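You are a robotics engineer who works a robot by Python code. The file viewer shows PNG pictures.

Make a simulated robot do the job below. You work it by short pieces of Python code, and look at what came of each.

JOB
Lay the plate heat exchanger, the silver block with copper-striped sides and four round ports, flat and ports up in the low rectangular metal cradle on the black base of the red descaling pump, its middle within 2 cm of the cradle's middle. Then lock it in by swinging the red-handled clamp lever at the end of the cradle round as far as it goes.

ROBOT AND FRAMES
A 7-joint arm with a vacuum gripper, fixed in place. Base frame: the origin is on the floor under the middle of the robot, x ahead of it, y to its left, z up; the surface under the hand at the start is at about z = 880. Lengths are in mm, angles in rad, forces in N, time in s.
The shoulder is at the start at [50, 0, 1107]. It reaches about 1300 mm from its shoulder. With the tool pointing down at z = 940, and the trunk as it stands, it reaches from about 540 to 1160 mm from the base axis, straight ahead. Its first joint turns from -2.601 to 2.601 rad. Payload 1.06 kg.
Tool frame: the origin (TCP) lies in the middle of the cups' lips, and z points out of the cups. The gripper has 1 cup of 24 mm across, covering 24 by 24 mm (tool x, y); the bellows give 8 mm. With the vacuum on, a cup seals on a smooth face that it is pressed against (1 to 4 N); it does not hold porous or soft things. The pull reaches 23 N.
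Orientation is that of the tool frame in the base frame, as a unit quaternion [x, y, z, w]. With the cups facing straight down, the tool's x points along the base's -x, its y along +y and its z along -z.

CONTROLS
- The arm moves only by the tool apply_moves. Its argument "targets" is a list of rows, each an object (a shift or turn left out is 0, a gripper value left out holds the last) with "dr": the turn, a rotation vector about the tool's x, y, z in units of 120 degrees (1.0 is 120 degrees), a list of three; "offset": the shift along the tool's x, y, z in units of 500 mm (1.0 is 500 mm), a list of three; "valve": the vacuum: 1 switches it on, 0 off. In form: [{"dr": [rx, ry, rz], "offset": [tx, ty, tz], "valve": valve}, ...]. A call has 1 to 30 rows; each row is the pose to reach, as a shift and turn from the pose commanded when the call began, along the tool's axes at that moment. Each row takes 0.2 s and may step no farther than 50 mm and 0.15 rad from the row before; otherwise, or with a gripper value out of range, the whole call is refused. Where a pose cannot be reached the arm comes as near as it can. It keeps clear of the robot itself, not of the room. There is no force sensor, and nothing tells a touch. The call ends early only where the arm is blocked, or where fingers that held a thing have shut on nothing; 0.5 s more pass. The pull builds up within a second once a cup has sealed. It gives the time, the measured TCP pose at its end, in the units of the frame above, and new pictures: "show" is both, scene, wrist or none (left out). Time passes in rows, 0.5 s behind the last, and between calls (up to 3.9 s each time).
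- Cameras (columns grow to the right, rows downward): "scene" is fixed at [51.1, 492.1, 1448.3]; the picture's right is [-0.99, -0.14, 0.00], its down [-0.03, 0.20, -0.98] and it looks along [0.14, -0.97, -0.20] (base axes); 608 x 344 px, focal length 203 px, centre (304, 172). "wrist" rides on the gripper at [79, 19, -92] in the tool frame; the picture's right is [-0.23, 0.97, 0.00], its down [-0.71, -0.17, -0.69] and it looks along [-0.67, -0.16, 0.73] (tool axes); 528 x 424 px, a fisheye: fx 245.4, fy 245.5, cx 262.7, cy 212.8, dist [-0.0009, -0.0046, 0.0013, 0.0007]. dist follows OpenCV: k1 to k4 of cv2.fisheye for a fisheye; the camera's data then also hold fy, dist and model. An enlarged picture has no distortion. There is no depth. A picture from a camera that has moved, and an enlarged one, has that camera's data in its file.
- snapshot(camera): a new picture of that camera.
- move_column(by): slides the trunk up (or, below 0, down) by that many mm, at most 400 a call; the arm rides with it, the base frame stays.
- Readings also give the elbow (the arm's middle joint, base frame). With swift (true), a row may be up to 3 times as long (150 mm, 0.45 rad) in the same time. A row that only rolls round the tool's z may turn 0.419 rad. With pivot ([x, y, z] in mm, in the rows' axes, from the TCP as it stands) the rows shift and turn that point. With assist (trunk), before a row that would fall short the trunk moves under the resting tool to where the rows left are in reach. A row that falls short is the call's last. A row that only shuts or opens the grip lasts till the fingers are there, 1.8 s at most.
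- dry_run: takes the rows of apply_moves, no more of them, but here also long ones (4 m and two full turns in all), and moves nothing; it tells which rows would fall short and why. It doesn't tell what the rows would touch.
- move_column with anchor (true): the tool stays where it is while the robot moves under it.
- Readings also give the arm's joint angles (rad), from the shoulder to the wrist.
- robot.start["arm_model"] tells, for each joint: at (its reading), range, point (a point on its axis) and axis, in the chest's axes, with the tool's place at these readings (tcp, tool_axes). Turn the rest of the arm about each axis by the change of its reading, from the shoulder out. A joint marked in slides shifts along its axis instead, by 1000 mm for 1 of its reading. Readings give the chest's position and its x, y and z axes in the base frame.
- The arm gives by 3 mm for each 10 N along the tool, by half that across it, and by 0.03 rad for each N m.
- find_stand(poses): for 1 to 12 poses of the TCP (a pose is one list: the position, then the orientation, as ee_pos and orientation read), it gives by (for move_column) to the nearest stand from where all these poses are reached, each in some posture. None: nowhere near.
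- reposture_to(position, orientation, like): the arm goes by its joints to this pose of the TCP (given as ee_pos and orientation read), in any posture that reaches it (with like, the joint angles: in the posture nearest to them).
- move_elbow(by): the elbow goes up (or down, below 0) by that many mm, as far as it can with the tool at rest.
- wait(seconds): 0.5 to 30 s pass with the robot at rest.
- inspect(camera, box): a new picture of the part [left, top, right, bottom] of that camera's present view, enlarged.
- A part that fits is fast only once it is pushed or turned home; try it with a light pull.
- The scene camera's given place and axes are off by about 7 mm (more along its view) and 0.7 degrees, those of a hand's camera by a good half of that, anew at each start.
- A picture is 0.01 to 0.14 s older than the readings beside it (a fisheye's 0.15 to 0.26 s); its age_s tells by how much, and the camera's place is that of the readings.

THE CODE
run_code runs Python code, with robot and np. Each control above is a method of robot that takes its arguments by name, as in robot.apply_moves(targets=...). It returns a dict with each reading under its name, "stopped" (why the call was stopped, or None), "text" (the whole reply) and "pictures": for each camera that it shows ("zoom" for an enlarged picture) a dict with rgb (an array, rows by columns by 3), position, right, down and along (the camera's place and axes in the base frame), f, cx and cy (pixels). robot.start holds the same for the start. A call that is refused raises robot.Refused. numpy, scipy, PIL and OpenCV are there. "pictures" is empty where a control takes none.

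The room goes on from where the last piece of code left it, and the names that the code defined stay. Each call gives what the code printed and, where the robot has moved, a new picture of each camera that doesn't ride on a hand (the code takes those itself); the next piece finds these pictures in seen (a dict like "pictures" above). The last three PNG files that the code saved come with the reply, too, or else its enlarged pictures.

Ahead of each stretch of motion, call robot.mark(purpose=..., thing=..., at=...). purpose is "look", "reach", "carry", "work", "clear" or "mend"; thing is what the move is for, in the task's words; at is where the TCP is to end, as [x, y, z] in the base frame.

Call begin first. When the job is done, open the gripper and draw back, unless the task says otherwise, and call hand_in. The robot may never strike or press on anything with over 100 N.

Request:
begin()

```text
The code runs in /workdir/runs/start0.
time: 0.0
ee_pos: [761.4, -548.8, 1177.3]
orientation: [0.0, 1.0, -0.001, 0.0]
joint angles: [0.658, 1.855, 0.216, 0.241, 0.0, -1.855, -0.658]
elbow: [686.6, -490.9, 1342.4]
trunk travel left (down, up): [-602.0, 108.0]
chest position: [-0.3, -0.8, 1107.5]
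chest axes: [[1.0, 0.0004, 0.0], [-0.0004, 1.0, 0.0], [0.0, 0.0, 1.0]]
at 0 s; pictures: scene
```

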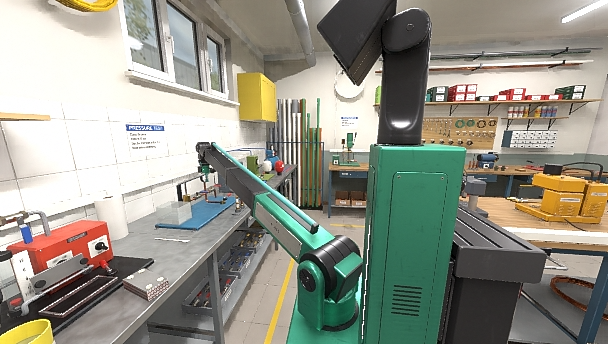

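```python
import json
from PIL import Image
print({k:v for k,v in robot.start.items() if k not in('pictures',)})
r=robot.inspect(camera='scene',box=[0,200,200,344])
p=r['pictures']['zoom']; print({k:v for k,v in p.items() if k!='rgb'}, p['rgb'].shape)
Image.fromarray(p['rgb']).save('z1.png')
r=robot.snapshot(camera='wrist')
p=r['pictures']['wrist']; print({k:v for k,v in p.items() if k!='rgb'})
Image.fromarray(p['rgb']).save('w0.png')
```

```text
{'stopped': None, 'text': 'time: 0.0\nee_pos: [761.4, -548.8, 1177.3]\norientation: [0.0, 1.0, -0.001, 0.0]\njoint angles: [0.658, 1.855, 0.216, 0.241, 0.0, -1.855, -0.658]\nelbow: [686.6, -490.9, 1342.4]\ntrunk travel left (down, up): [-602.0, 108.0]\nchest position: [-0.3, -0.8, 1107.5]\nchest axes: [[1.0, 0.0004, 0.0], [-0.0004, 1.0, 0.0], [0.0, 0.0, 1.0]]', 'time': 0.0, 'ee_pos': [761.4, -548.8, 1177.3], 'orientation': [0.0, 1.0, -0.001, 0.0], 'joint angles': [0.658, 1.855, 0.216, 0.241, 0.0, -1.855, -0.658], 'elbow': [686.6, -490.9, 1342.4], 'trunk travel left (down, up)': [-602.0, 108.0], 'chest position': [-0.3, -0.8, 1107.5], 'chest axes': [[1.0, 0.0004, 0.0], [-0.0004, 1.0, 0.0], [0.0, 0.0, 1.0]], 'arm_model': {'at': [0.65799, 1.85459, 0.21555, 0.24103, 0.0, -1.85459, -0.65834], 'range': [[-2.56563, 2.56563], [0.66323, 2.40855], [0.0, 0.31416], [0.0, 0.31416], [-2.86234, 2.86234], [-2.00713, 2.00713], [-3.00197, 3.00197]], 'point': [[50.0, 0.0, -129.9], [50.0, 0.0, 0.1], [487.2, -337.9, 161.2], [685.5, -491.1, 234.3], [685.5, -491.1, 234.3], [761.5, -549.8, 262.3], [761.5, -549.8, 197.3]], 'axis': [[0.0, 0.0, -1.0], [-0.6115, -0.7912, 0.0], [0.7596, -0.5871, 0.2799], [0.7596, -0.5871, 0.2799], [0.7596, -0.5871, 0.2799], [-0.6115, -0.7912, 0.0001], [0.0, 0.0, -1.0]], 'slides': [False, False, True, True, False, False, False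], 'tcp': [761.5, -549.8, 69.3], 'tool_axes': [[-1.0, -0.0004, 0.0], [-0.0004, 1.0, 0.0], [0.0, 0.0, -1.0]]}}
{'position': array([  51.1,  492.1, 1448.3]), 'right': array([-0.9902, -0.1398,  0.    ]), 'down': array([-0.0279,  0.1976, -0.9799]), 'along': array([ 0.137 , -0.9703, -0.1996]), 'f': 485.1, 'cx': 726.2, 'cy': -66.9, 'age_s': 0.094} (344, 608, 3)
{'position': array([ 681.8, -532. , 1269.3]), 'right': array([ 2.338e-01,  9.723e-01, -1.000e-04]), 'down': array([ 0.7074, -0.1699,  0.686 ]), 'along': array([ 0.667 , -0.1604, -0.7275]), 'f': 245.4, 'cx': 262.7, 'cy': 212.8, 'fy': 245.5, 'dist': array([-0.0009, -0.0046,  0.0013,  0.0007]), 'model': 'fisheye', 'age_s': 0.18}
at 0 s; pictures: z1.png, w0.png
```

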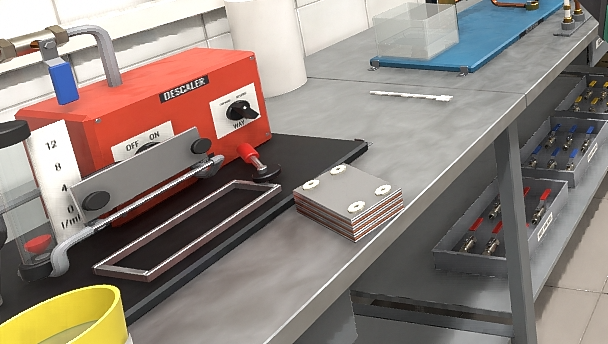

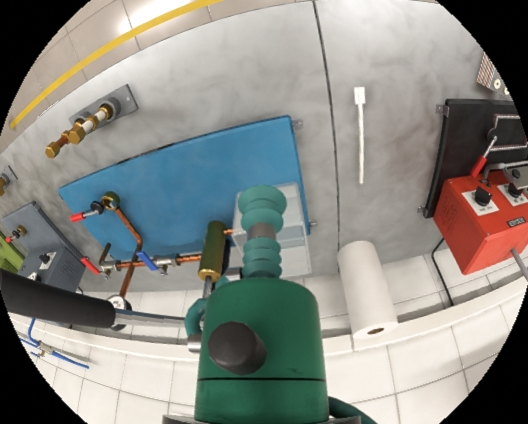

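```python
def zoom(cam,box,name,scale=2):
    r=robot.inspect(camera=cam,box=box)
    p=r['pictures']['zoom']
    im=Image.fromarray(p['rgb']); 
    if scale!=1: im=im.resize((im.width*scale,im.height*scale),Image.LANCZOS)
    im.save(name)
    print(name,{k:v for k,v in p.items() if k!='rgb'}, p['rgb'].shape)
    return p
S1=zoom('scene',[110,262,180,306],'s1.png')
S2=zoom('scene',[25,262,135,324],'s2.png')
S3=zoom('scene',[72,248,136,284],'s3.png')
```

```text
s1.png {'position': array([  51.1,  492.1, 1448.3]), 'right': array([-0.9902, -0.1398,  0.    ]), 'down': array([-0.0279,  0.1976, -0.9799]), 'along': array([ 0.137 , -0.9703, -0.1996]), 'f': 1587.6, 'cx': 1547.1, 'cy': -703.6, 'age_s': 0.094} (344, 608, 3)
s2.png {'position': array([  51.1,  492.1, 1448.3]), 'right': array([-0.9902, -0.1398,  0.    ]), 'down': array([-0.0279,  0.1976, -0.9799]), 'along': array([ 0.137 , -0.9703, -0.1996]), 'f': 1122.4, 'cx': 1542.1, 'cy': -496.8, 'age_s': 0.094} (344, 608, 3)
s3.png {'position': array([  51.1,  492.1, 1448.3]), 'right': array([-0.9902, -0.1398,  0.    ]), 'down': array([-0.0279,  0.1976, -0.9799]), 'along': array([ 0.137 , -0.9703, -0.1996]), 'f': 1929.1, 'cx': 2204.0, 'cy': -721.0, 'age_s': 0.094} (344, 608, 3)
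at 0 s; pictures: s1.png, s2.png, s3.png
```

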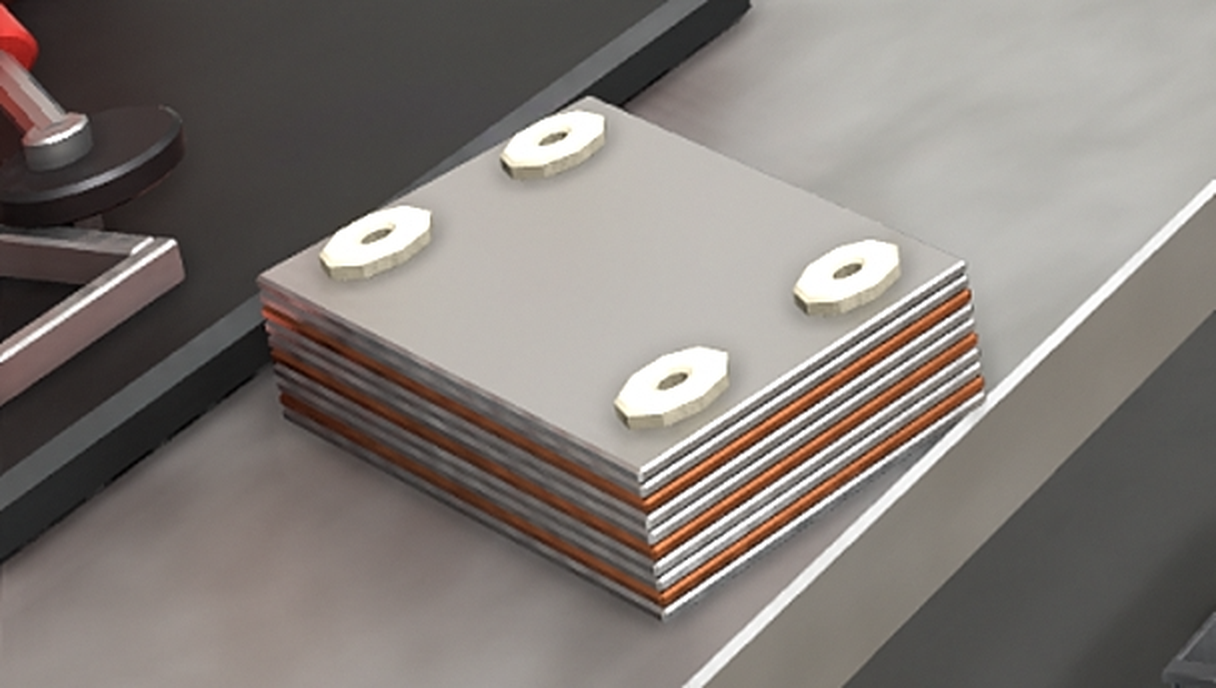

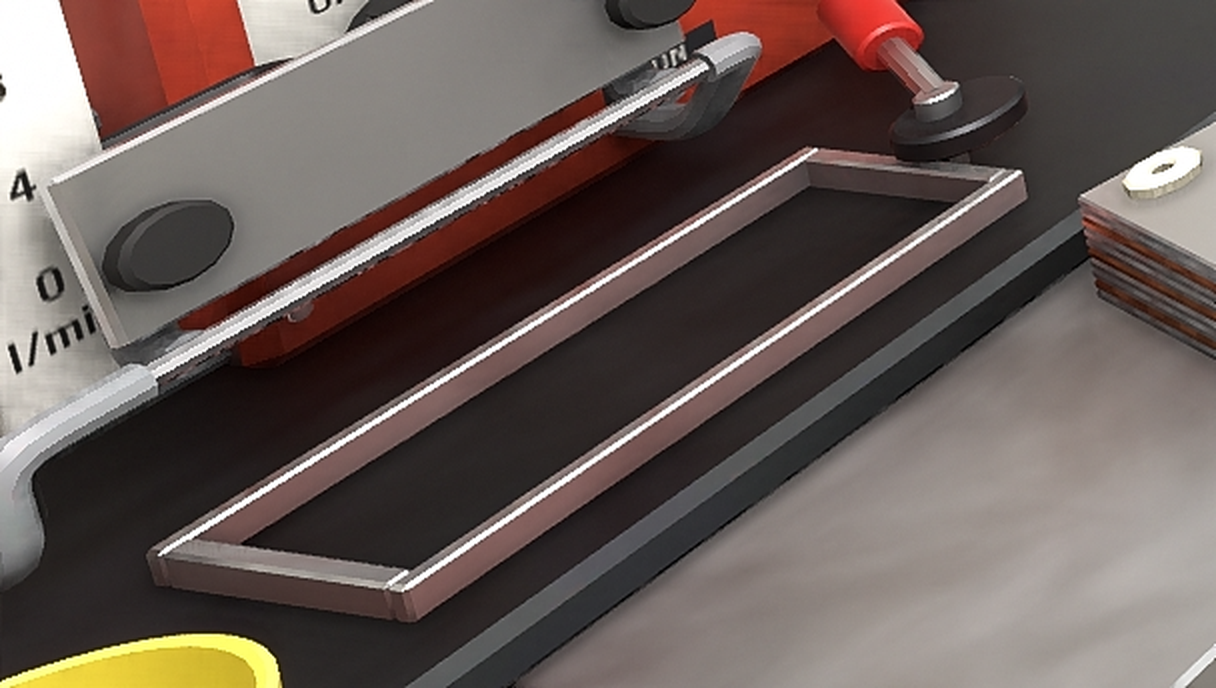

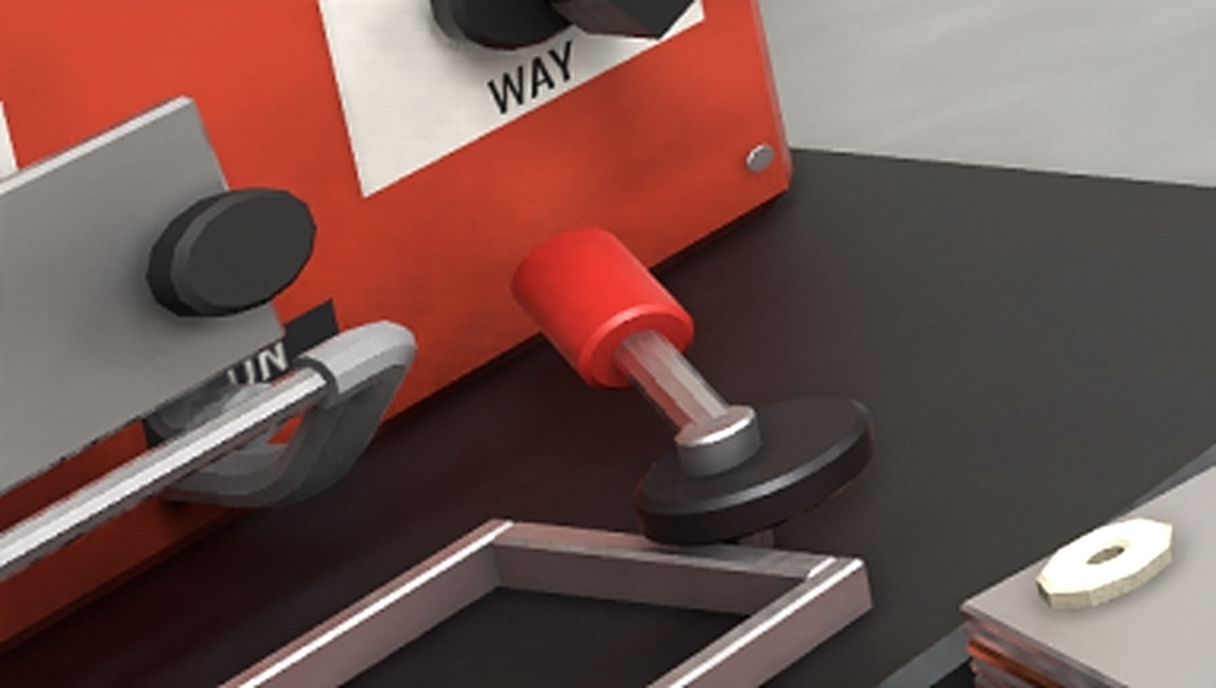

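```python
import cv2
from scipy.spatial.transform import Rotation as Rot
np.set_printoptions(precision=1,suppress=True)
def ray(p,u,v,s=1):
    u=(u+0.5)/s-0.5; v=(v+0.5)/s-0.5
    if p.get('model')=='fisheye':
        K=np.array([[p['f'],0,p['cx']],[0,p['fy'],p['cy']],[0,0,1]])
        x,y=cv2.fisheye.undistortPoints(np.array([[[u,v]]],float),K,np.array(p['dist']))[0,0]
    else:
        x=(u-p['cx'])/p['f']; y=(v-p['cy'])/p.get('fy',p['f'])
    d=np.array(p['along'])+x*np.array(p['right'])+y*np.array(p['down'])
    return np.array(p['position'],float), d/np.linalg.norm(d)
def onz(p,u,v,z,s=1):
    o,d=ray(p,u,v,s); return o+d*(z-o[2])/d[2]
def tri(*rays):
    A=np.zeros((3,3));b=np.zeros(3)
    for o,d in rays:
        M=np.eye(3)-np.outer(d,d);A+=M;b+=M@o
    x=np.linalg.solve(A,b)
    return x,[round(float(np.linalg.norm(np.cross(x-o,d))),1) for o,d in rays]
print('bottom')
for uv in [(283,417),(665,619),(986,398)]: print(onz(S1,*uv,880,2))
for z in (915,920,925):
  print('top',z)
  for uv in [(259,277),(640,473),(965,261),(588,96)]: print(onz(S1,*uv,z,2))
print('cradle')
for uv in [(148,553),(405,592),(1024,171),(810,148)]: print(onz(S2,*uv,905,2))
W1=zoom('wrist',[420,40,528,220],'w1.png')
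W2=zoom('wrist',[450,100,528,190],'w2.png')
```

```text
bottom
[794.9 -54.3 880. ]
[655.3 -15.9 880. ]
[636.1 -82.7 880. ]
top 915
[797.5 -57.1 915. ]
[657.1 -17.6 915. ]
[638.3 -84.9 915. ]
[ 779.1 -124.1  915. ]
top 920
[790.5 -52.  920. ]
[651.4 -12.9 920. ]
[632.8 -79.5 920. ]
[ 772.3 -118.3  920. ]
top 925
[783.5 -46.8 925. ]
[645.7  -8.1 925. ]
[627.3 -74.  925. ]
[ 765.4 -112.5  925. ]
cradle
[929.1  87.5 905. ]
[842.9  87.5 905. ]
[842.9 -75.6 905. ]
[928.1 -74.9 905. ]
w1.png {'position': array([ 681.8, -532. , 1269.3]), 'right': array([ 0.2,  1. , -0. ]), 'down': array([ 0.7, -0.2,  0.7]), 'along': array([ 0.7, -0.2, -0.7]), 'f': 240.4, 'cx': 12.2, 'cy': 515.5, 'age_s': 0.18} (528, 528, 3)
w2.png {'position': array([ 681.8, -532. , 1269.3]), 'right': array([ 0.2,  1. , -0. ]), 'down': array([ 0.7, -0.2,  0.7]), 'along': array([ 0.7, -0.2, -0.7]), 'f': 260.5, 'cx': -30.8, 'cy': 558.4, 'age_s': 0.18} (528, 528, 3)
at 0 s; pictures: w1.png, w2.png
```

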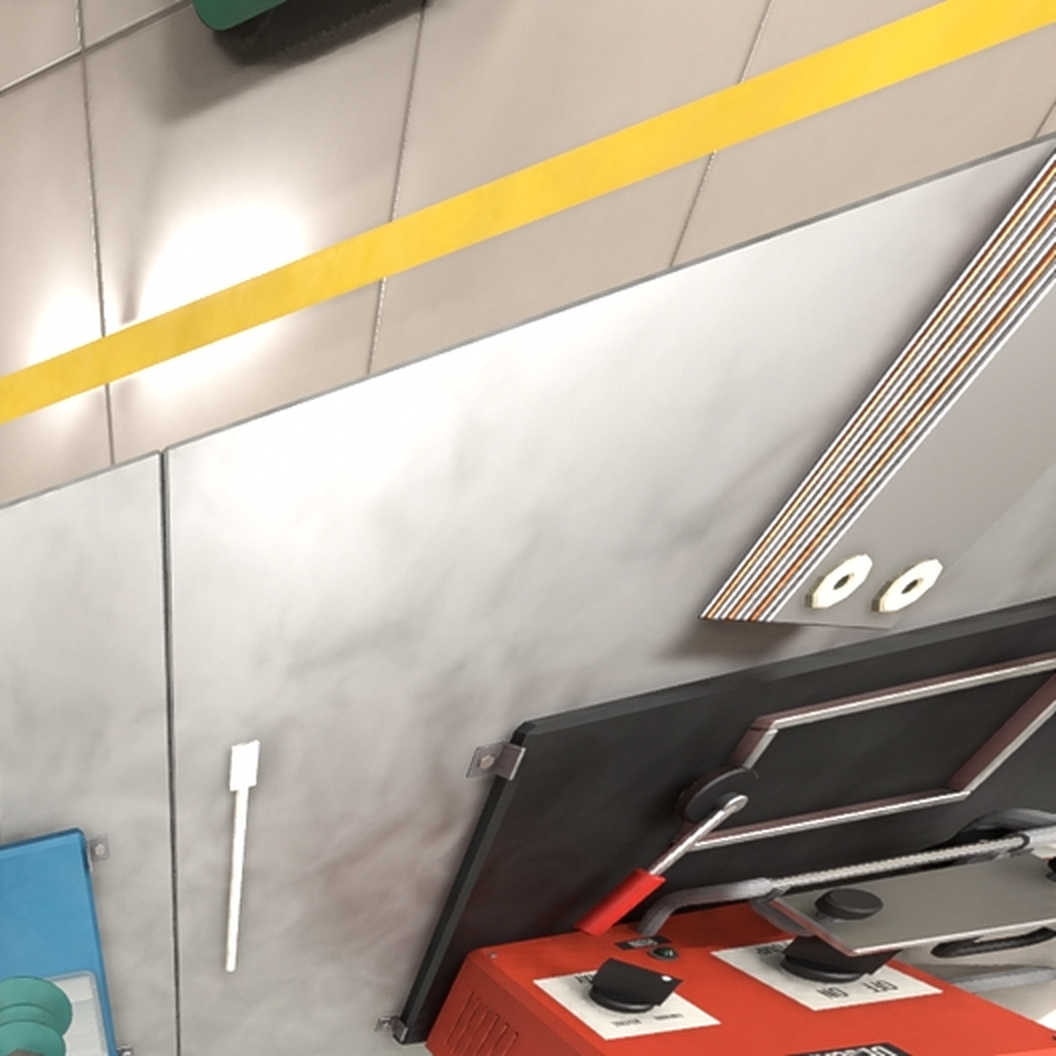

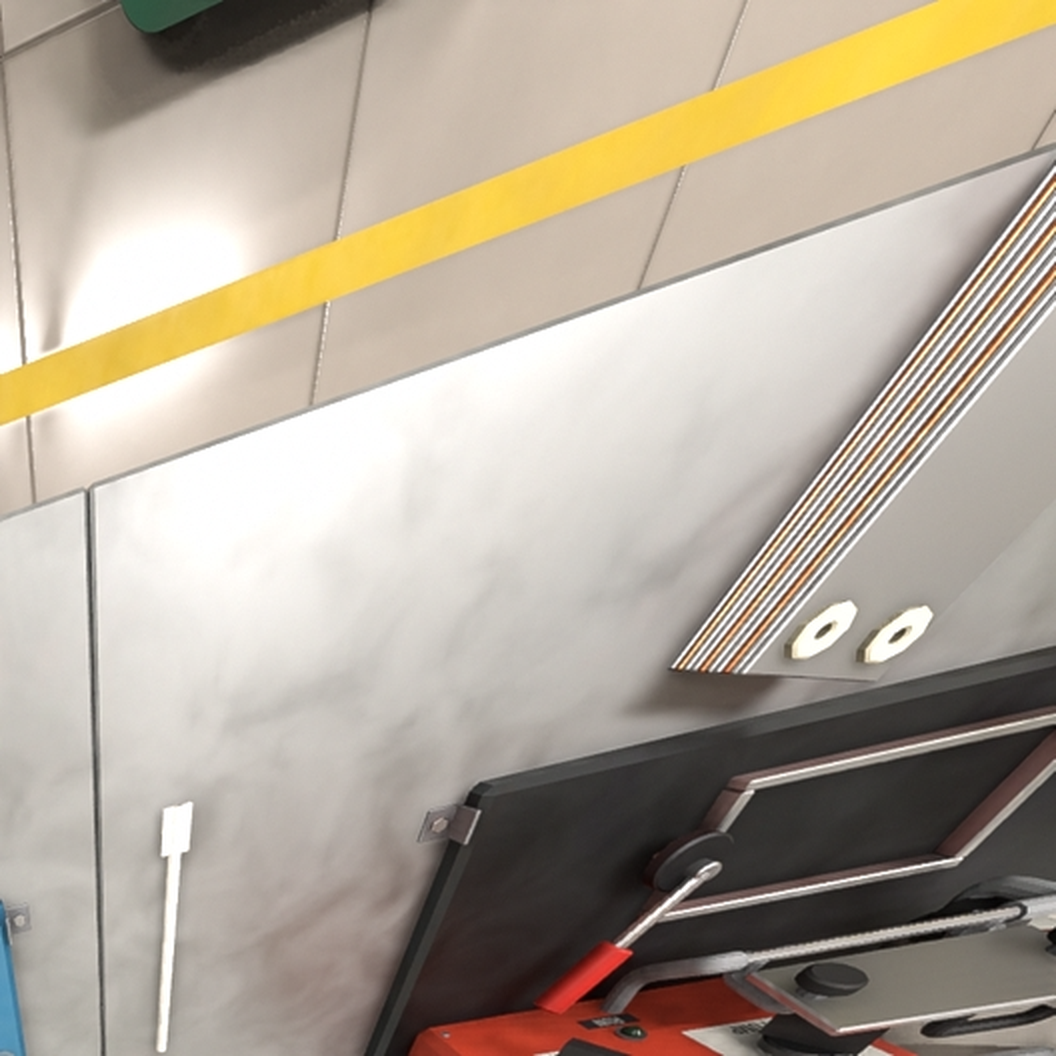

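```python
np.set_printoptions(precision=1,suppress=True)
print('port far',tri(ray(S1,553,139,2),ray(W2,823,631,2)))
print('port near',tri(ray(S1,376,236,2),ray(W2,899,634,2)))
print('corner far',tri(ray(S1,588,96,2),ray(W2,748,674,2)))
print('corner near',tri(ray(S1,259,277,2),ray(W2,878,681,2)))
print('cr front-right',tri(ray(S2,1024,171,2),ray(W2,735,778,2)))
print('hub top',tri(ray(S3,717,425,2),ray(W2,709,870,2)))
print('handle start',tri(ray(S3,637,345,2),ray(W2,614,950,2)))
print('handle end',tri(ray(S3,566,268,2),ray(W2,552,1003,2)))
print('bench seam', onz(W2,88,490,880,2))
print('brush', onz(W2,177,830,883,2), onz(W2,162,1050,883,2))
S4=zoom('scene',[0,205,150,310],'s4.png')
S5=zoom('scene',[180,130,250,185],'s5.png')
S6=zoom('scene',[0,250,120,344],'s6.png')
```

```text
port far (array([ 781.5, -110.7,  914.9]), [5.3, 5.3])
port near (array([791.4, -74.2, 915.5]), [5.4, 5.4])
corner far (array([ 793.2, -130.4,  911.5]), [6.0, 6.0])
corner near (array([812.2, -62.9, 911.7]), [6.2, 6.2])
cr front-right (array([856.4, -82.9, 899.2]), [3.0, 3.0])
hub top (array([899. , -90.6, 921.4]), [5.7, 5.7])
handle start (array([ 948.2, -113.3,  919.1]), [6.7, 6.7])
handle end (array([ 988. , -131.7,  919.8]), [5.4, 5.4])
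bench seam [ 652.3 -451.2  880. ]
brush [ 815.9 -400.1  883. ] [1001.6 -400.5  883. ]
s4.png {'position': array([  51.1,  492.1, 1448.3]), 'right': array([-1. , -0.1,  0. ]), 'down': array([-0. ,  0.2, -1. ]), 'along': array([ 0.1, -1. , -0.2]), 'f': 665.3, 'cx': 996.0, 'cy': -108.1, 'age_s': 0.094} (344, 608, 3)
s5.png {'position': array([  51.1,  492.1, 1448.3]), 'right': array([-1. , -0.1,  0. ]), 'down': array([-0. ,  0.2, -1. ]), 'along': array([ 0.1, -1. , -0.2]), 'f': 1270.1, 'cx': 860.7, 'cy': 262.7, 'age_s': 0.094} (344, 608, 3)
s6.png {'position': array([  51.1,  492.1, 1448.3]), 'right': array([-1. , -0.1,  0. ]), 'down': array([-0. ,  0.2, -1. ]), 'along': array([ 0.1, -1. , -0.2]), 'f': 743.1, 'cx': 1112.5, 'cy': -285.4, 'age_s': 0.094} (344, 608, 3)
at 0 s; pictures: s4.png, s5.png, s6.png
```

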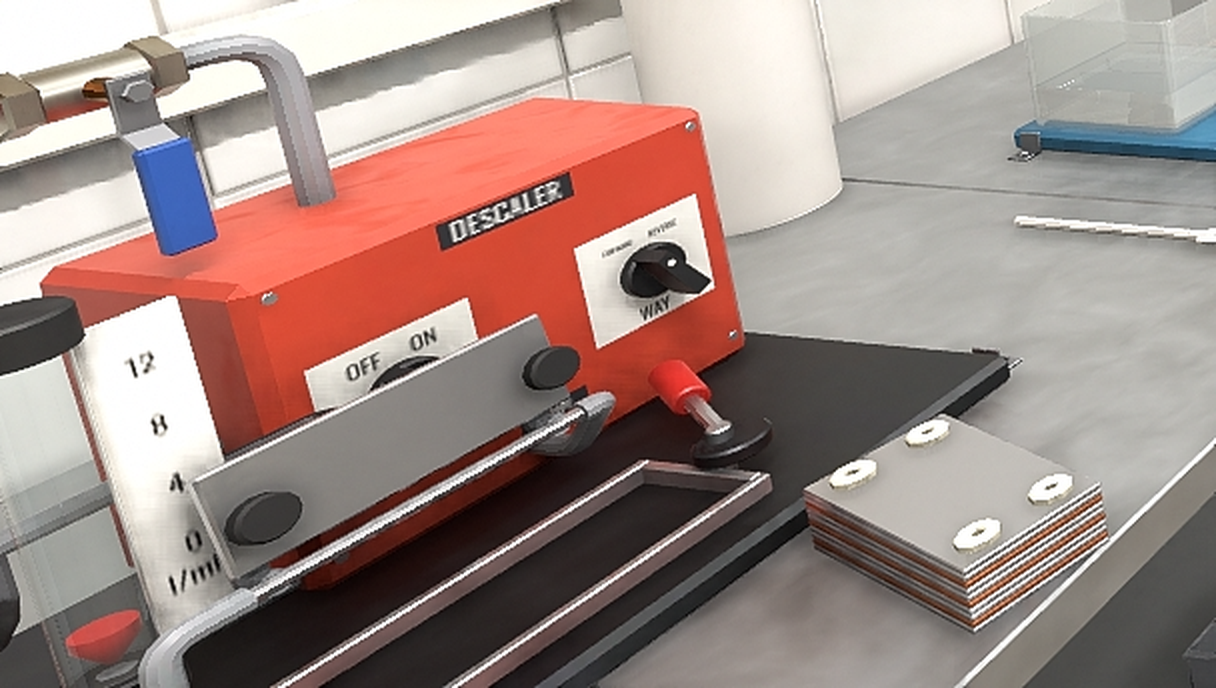

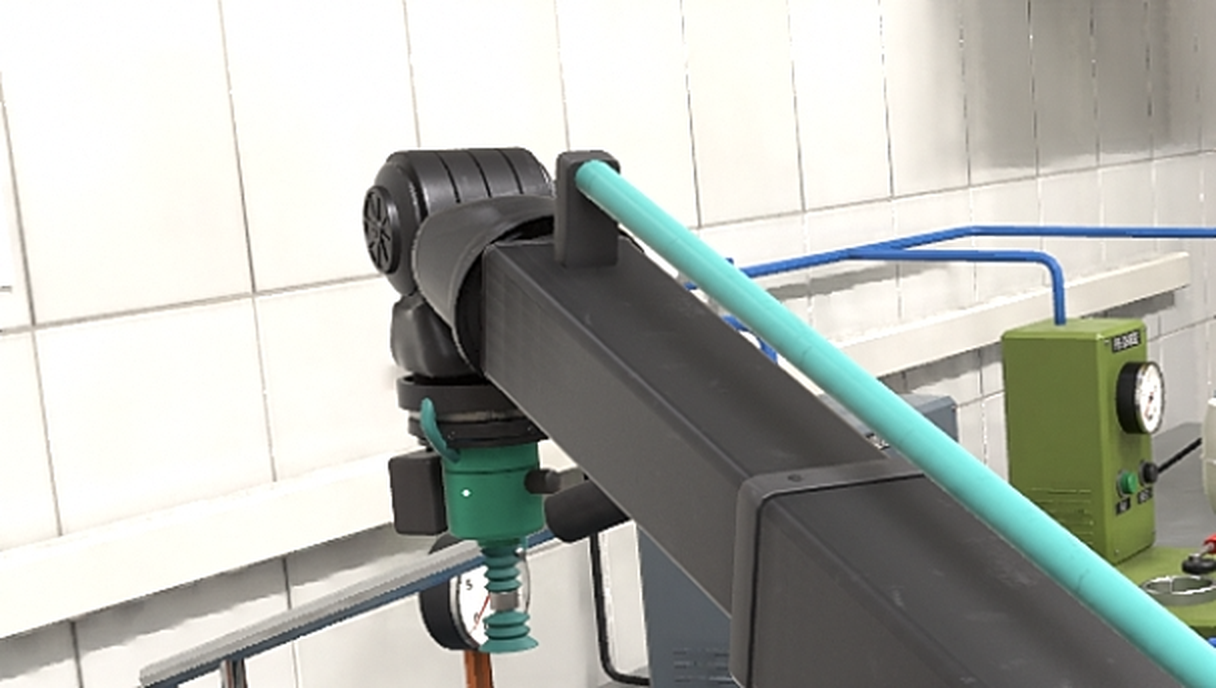

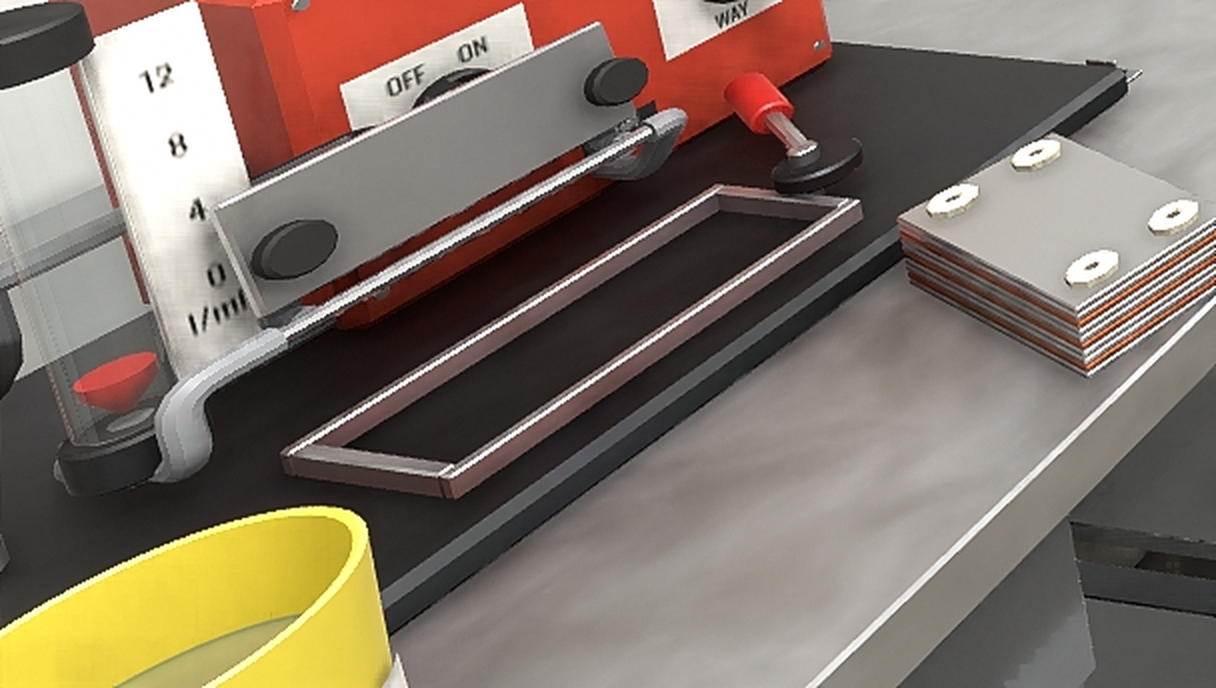

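```python
R0=Rot.from_quat([0,1,0,0])
def Ryaw(deg): return Rot.from_euler('z',deg,degrees=True)*R0
cmd={'p':np.array(robot.start['ee_pos'],float),'R':Rot.from_quat([0,1,0,0])}
LOG=[]
def rows_for(poses,valve=None):
    rows=[]
    for p,R in poses:
        row={'offset':(cmd['R'].inv().apply(np.array(p)-cmd['p'])/500).tolist(),'dr':((cmd['R'].inv()*R).as_rotvec()/np.radians(120)).tolist()}
        if valve is not None: row['valve']=valve
        rows.append(row)
    return rows
def go(poses,valve=None,show=None,valves=None):
    rows=rows_for(poses,valve)
    if valves:
        for i,v in valves.items(): rows[i]['valve']=v
    kw={'show':show} if show else {}
    r=robot.apply_moves(targets=rows,**kw)
    cmd['p']=np.array(poses[-1][0],float); cmd['R']=poses[-1][1]
    print(r['text']); print('cmd',cmd['p'],'stopped',r['stopped'])
    LOG.append(r); return r
def ease(n):
    t=np.arange(1,n+1)/n; return t*t*(3-2*t)
def bez(P,s):
    P=[np.array(p,float) for p in P]
    while len(P)>1: P=[a*(1-s)+b*s for a,b in zip(P[:-1],P[1:])]
    return P[0]
tgt=[729,-76,1020]
poses=[(bez([cmd['p'],[735,-150,1130],tgt],s),Ryaw(74.4*s)) for s in ease(20)]
print(max(np.linalg.norm(a[0]-b[0]) for a,b in zip(poses[:-1],poses[1:])))
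d=robot.dry_run(targets=rows_for(poses)); print(d['text'])
```

```text
42.72063372799523
every row is in reach
at 0 s; pictures: scene
```

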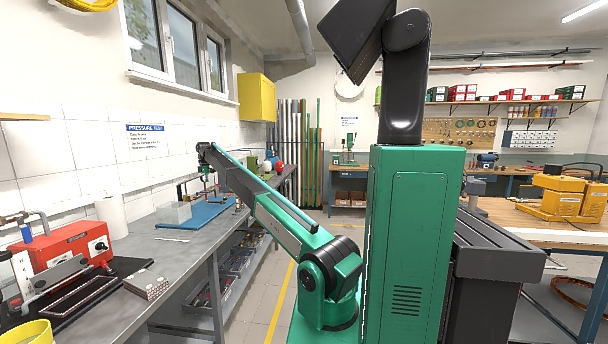

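```python
robot.mark(purpose='reach',thing='plate heat exchanger',at=[729,-76,913])
r=go(poses,show='wrist')
r=robot.snapshot(camera='wrist')
H0=r['pictures']['wrist']; Image.fromarray(H0['rgb']).resize((1056,848),Image.LANCZOS).save('h0.png')
print({k:v for k,v in H0.items() if k!='rgb'})
```

```text
time: 4.3
ee_pos: [729.2, -76.8, 1019.9]
orientation: [-0.604, 0.797, 0.0, 0.001]
joint angles: [0.113, 1.723, 0.094, 0.117, 0.002, -1.721, -1.41]
elbow: [630.9, -63.6, 1199.5]
joints allow a turn about the tool's z of: [4.363, -1.571]
trunk travel left (down, up): [-602.0, 108.0]
chest position: [-0.3, -0.7, 1107.5]
chest axes: [[1.0, 0.0, 0.0], [0.0, 1.0, -0.0001], [0.0, 0.0001, 1.0]]
cmd [ 729.  -76. 1020.] stopped None
{'position': array([ 689.3, -149.1, 1109.5]), 'right': array([-0.9,  0.5, -0. ]), 'down': array([0.4, 0.6, 0.7]), 'along': array([ 0.3,  0.6, -0.7]), 'f': 245.4, 'cx': 262.7, 'cy': 212.8, 'fy': 245.5, 'dist': array([-0., -0.,  0.,  0.]), 'model': 'fisheye', 'age_s': 0.166}
at 4 s; pictures: scene, h0.png
```

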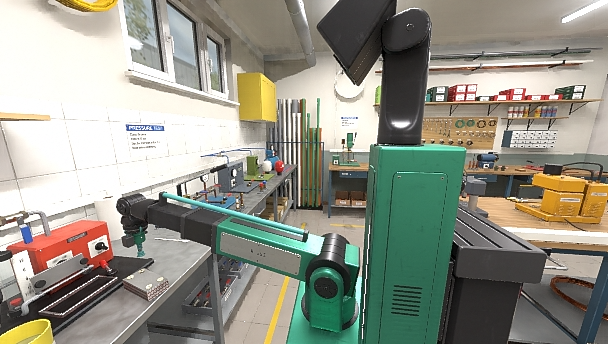

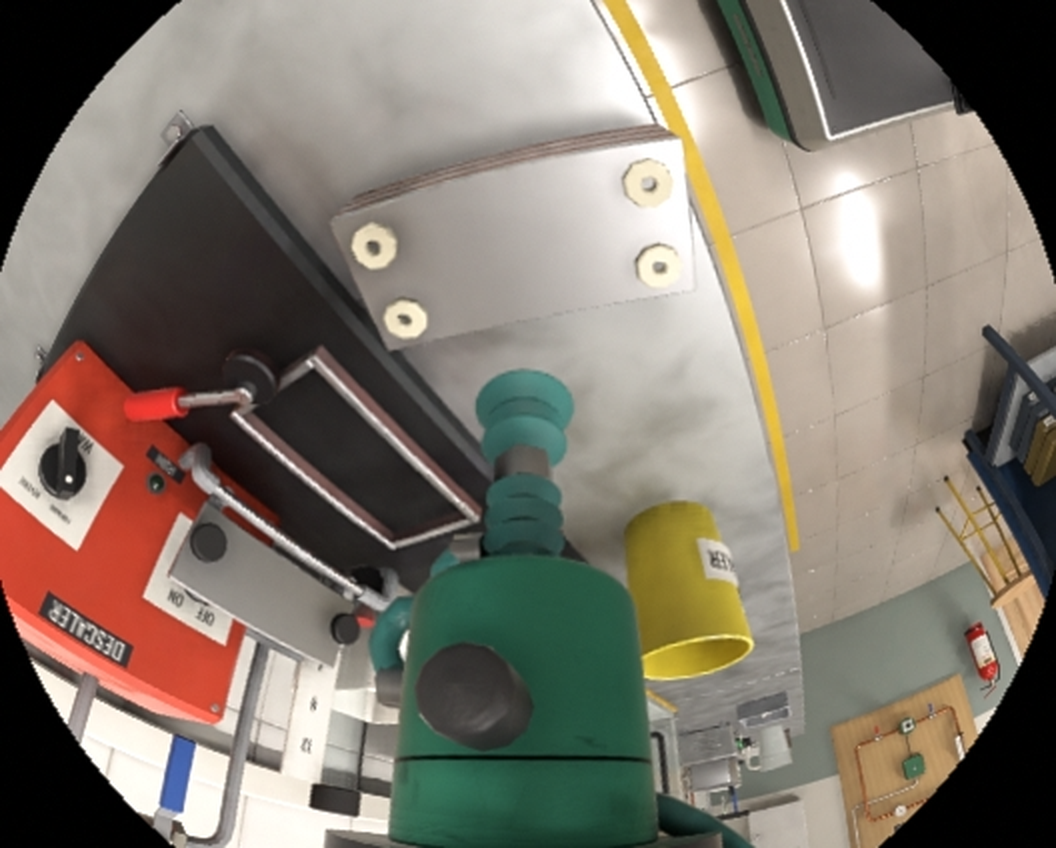

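```python
HA=zoom('wrist',[160,50,355,185],'ha.png')
HB=zoom('wrist',[105,160,250,285],'hb.png')
HC=zoom('wrist',[55,165,150,250],'hc.png')
poseH=(np.array(LOG[-1]['ee_pos']),Rot.from_quat(LOG[-1]['orientation']))
```

```text
ha.png {'position': array([ 689.3, -149.1, 1109.5]), 'right': array([-0.9,  0.5, -0. ]), 'down': array([0.4, 0.6, 0.7]), 'along': array([ 0.3,  0.6, -0.7]), 'f': 524.6, 'cx': 280.0, 'cy': 515.5, 'age_s': 0.166} (528, 528, 3)
hb.png {'position': array([ 689.3, -149.1, 1109.5]), 'right': array([-0.9,  0.5, -0. ]), 'down': array([0.4, 0.6, 0.7]), 'along': array([ 0.3,  0.6, -0.7]), 'f': 727.1, 'cx': 565.7, 'cy': 227.4, 'age_s': 0.166} (528, 528, 3)
hc.png {'position': array([ 689.3, -149.1, 1109.5]), 'right': array([-0.9,  0.5, -0. ]), 'down': array([0.4, 0.6, 0.7]), 'along': array([ 0.3,  0.6, -0.7]), 'f': 797.7, 'cx': 922.5, 'cy': 287.9, 'age_s': 0.166} (528, 528, 3)
at 4 s; pictures: ha.png, hb.png, hc.png
```

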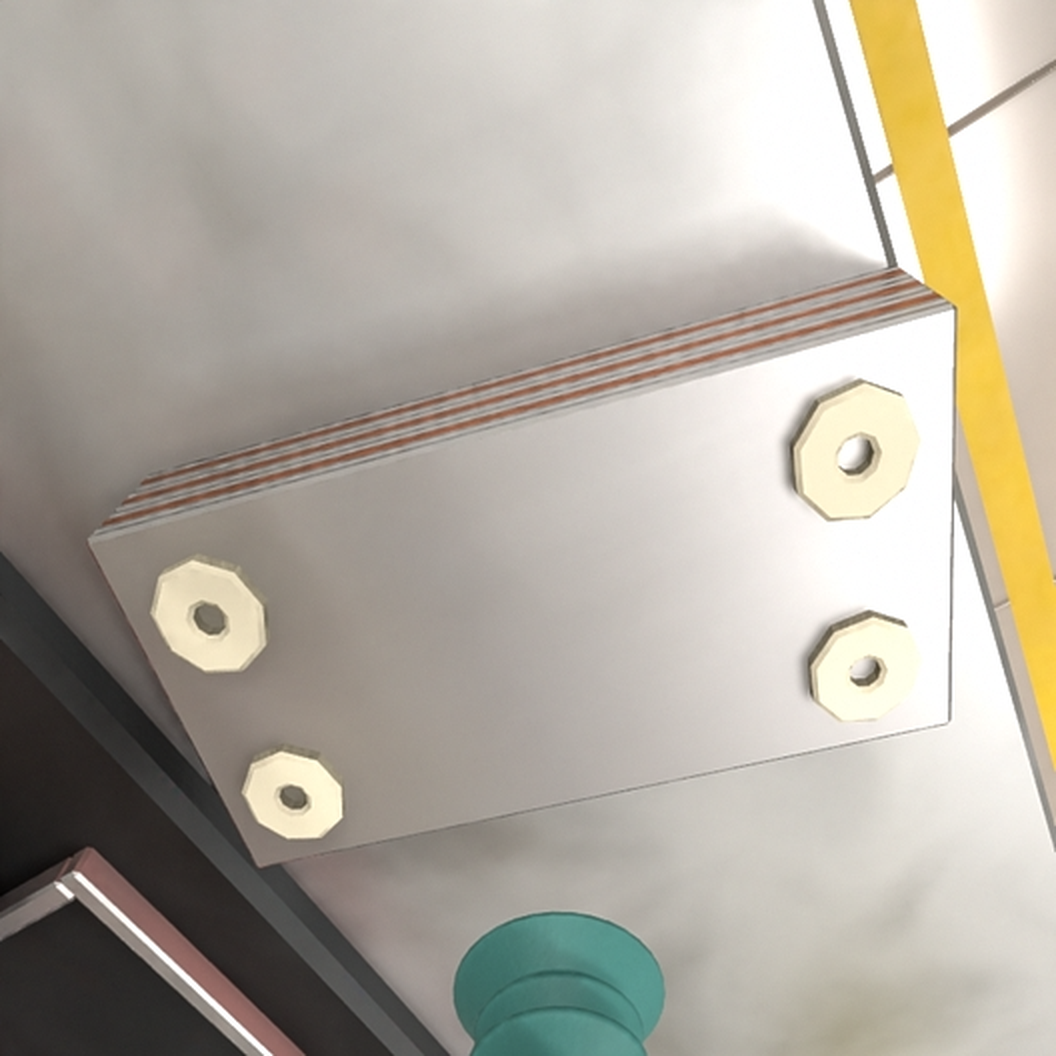

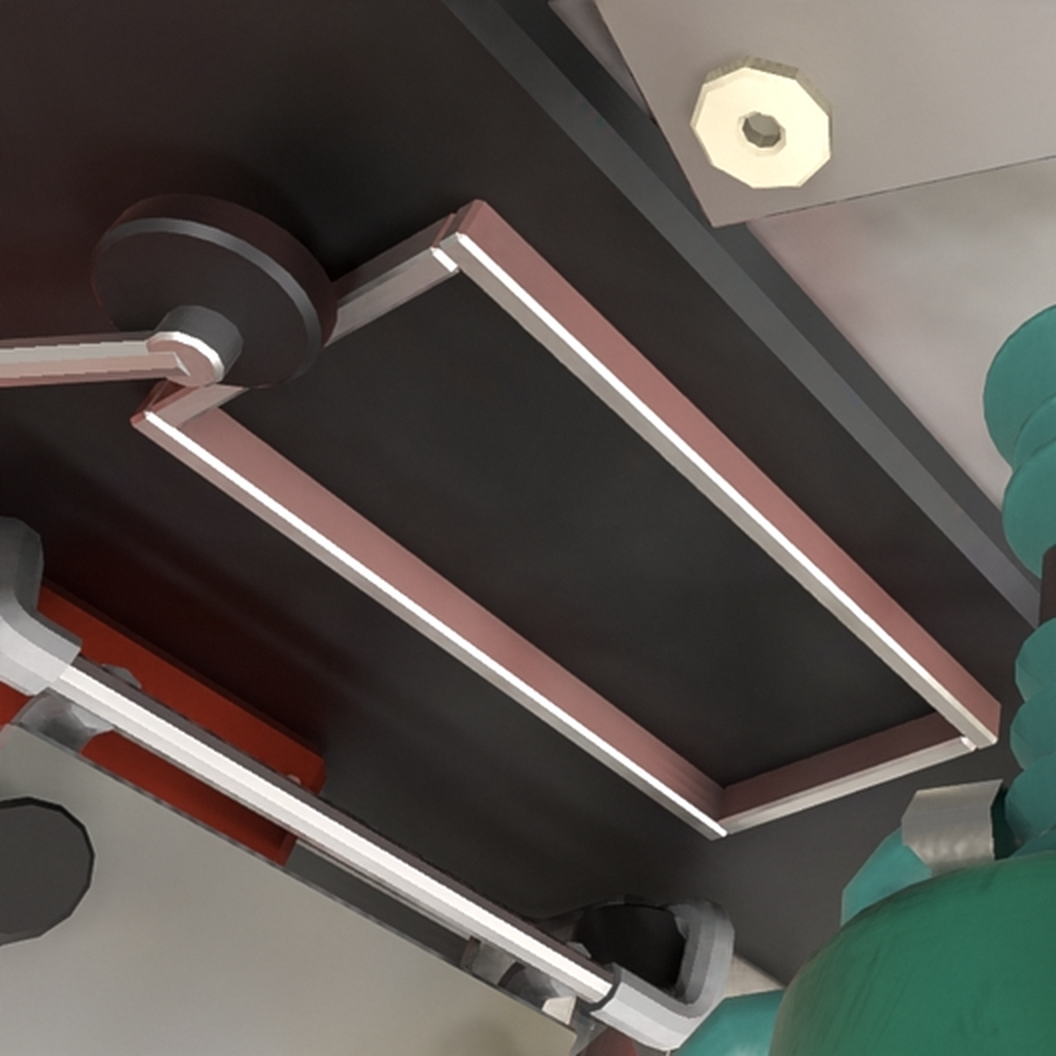

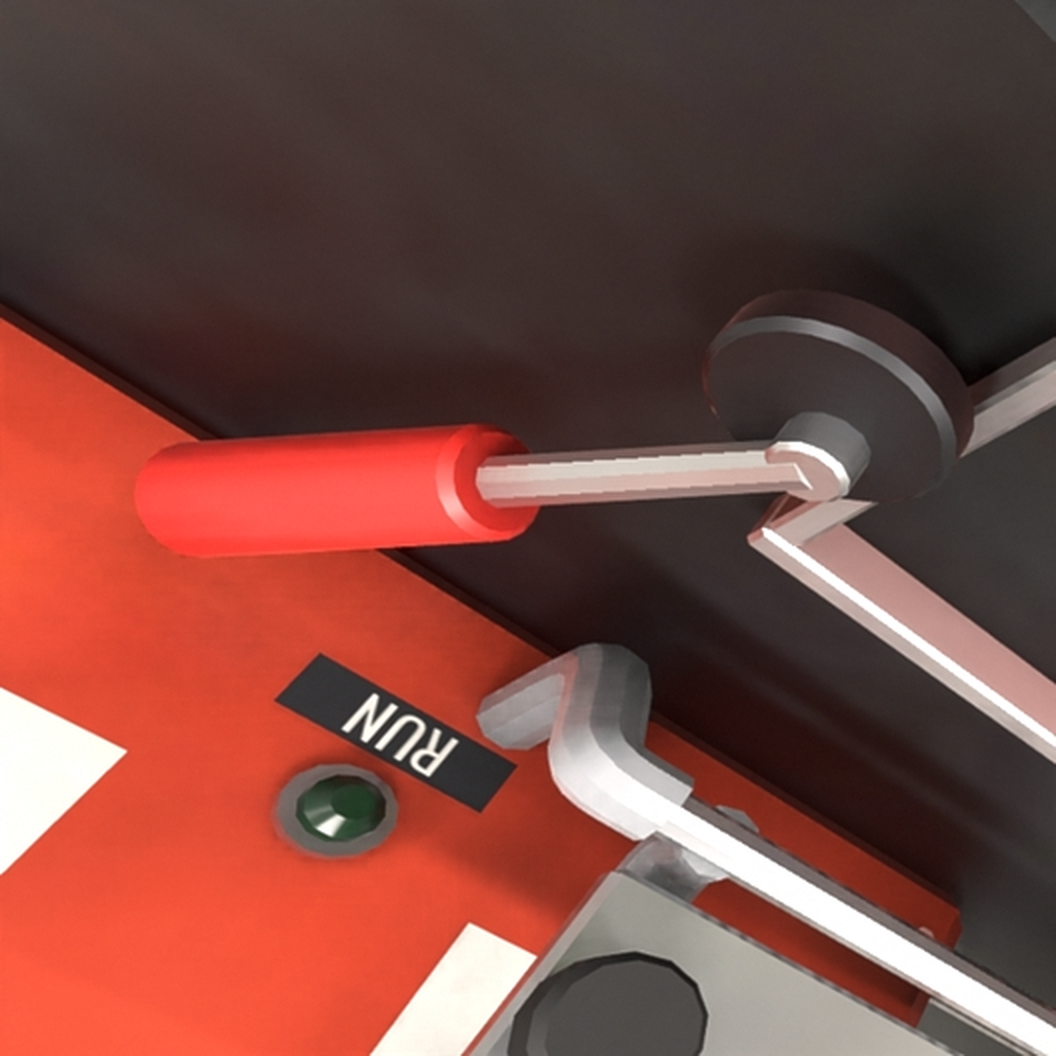

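```python
HD=zoom('wrist',[222,165,302,245],'hd.png')
SC=zoom('scene',[105,190,175,262],'sc.png')
SD=zoom('scene',[120,232,164,260],'sd.png')
```

```text
hd.png {'position': array([ 689.3, -149.1, 1109.5]), 'right': array([-0.9,  0.5, -0. ]), 'down': array([0.4, 0.6, 0.7]), 'along': array([ 0.3,  0.6, -0.7]), 'f': 1586.4, 'cx': 268.5, 'cy': 316.0, 'age_s': 0.166} (528, 528, 3)
sc.png {'position': array([  51.1,  492.1, 1448.3]), 'right': array([-1. , -0.1,  0. ]), 'down': array([-0. ,  0.2, -1. ]), 'along': array([ 0.1, -1. , -0.2]), 'f': 970.2, 'cx': 1087.6, 'cy': -86.0, 'age_s': 0.113} (344, 608, 3)
sd.png {'position': array([  51.1,  492.1, 1448.3]), 'right': array([-1. , -0.1,  0. ]), 'down': array([-0. ,  0.2, -1. ]), 'along': array([ 0.1, -1. , -0.2]), 'f': 2494.8, 'cx': 2294.3, 'cy': -737.1, 'age_s': 0.113} (344, 608, 3)
at 4 s; pictures: hd.png, sc.png, sd.png
```

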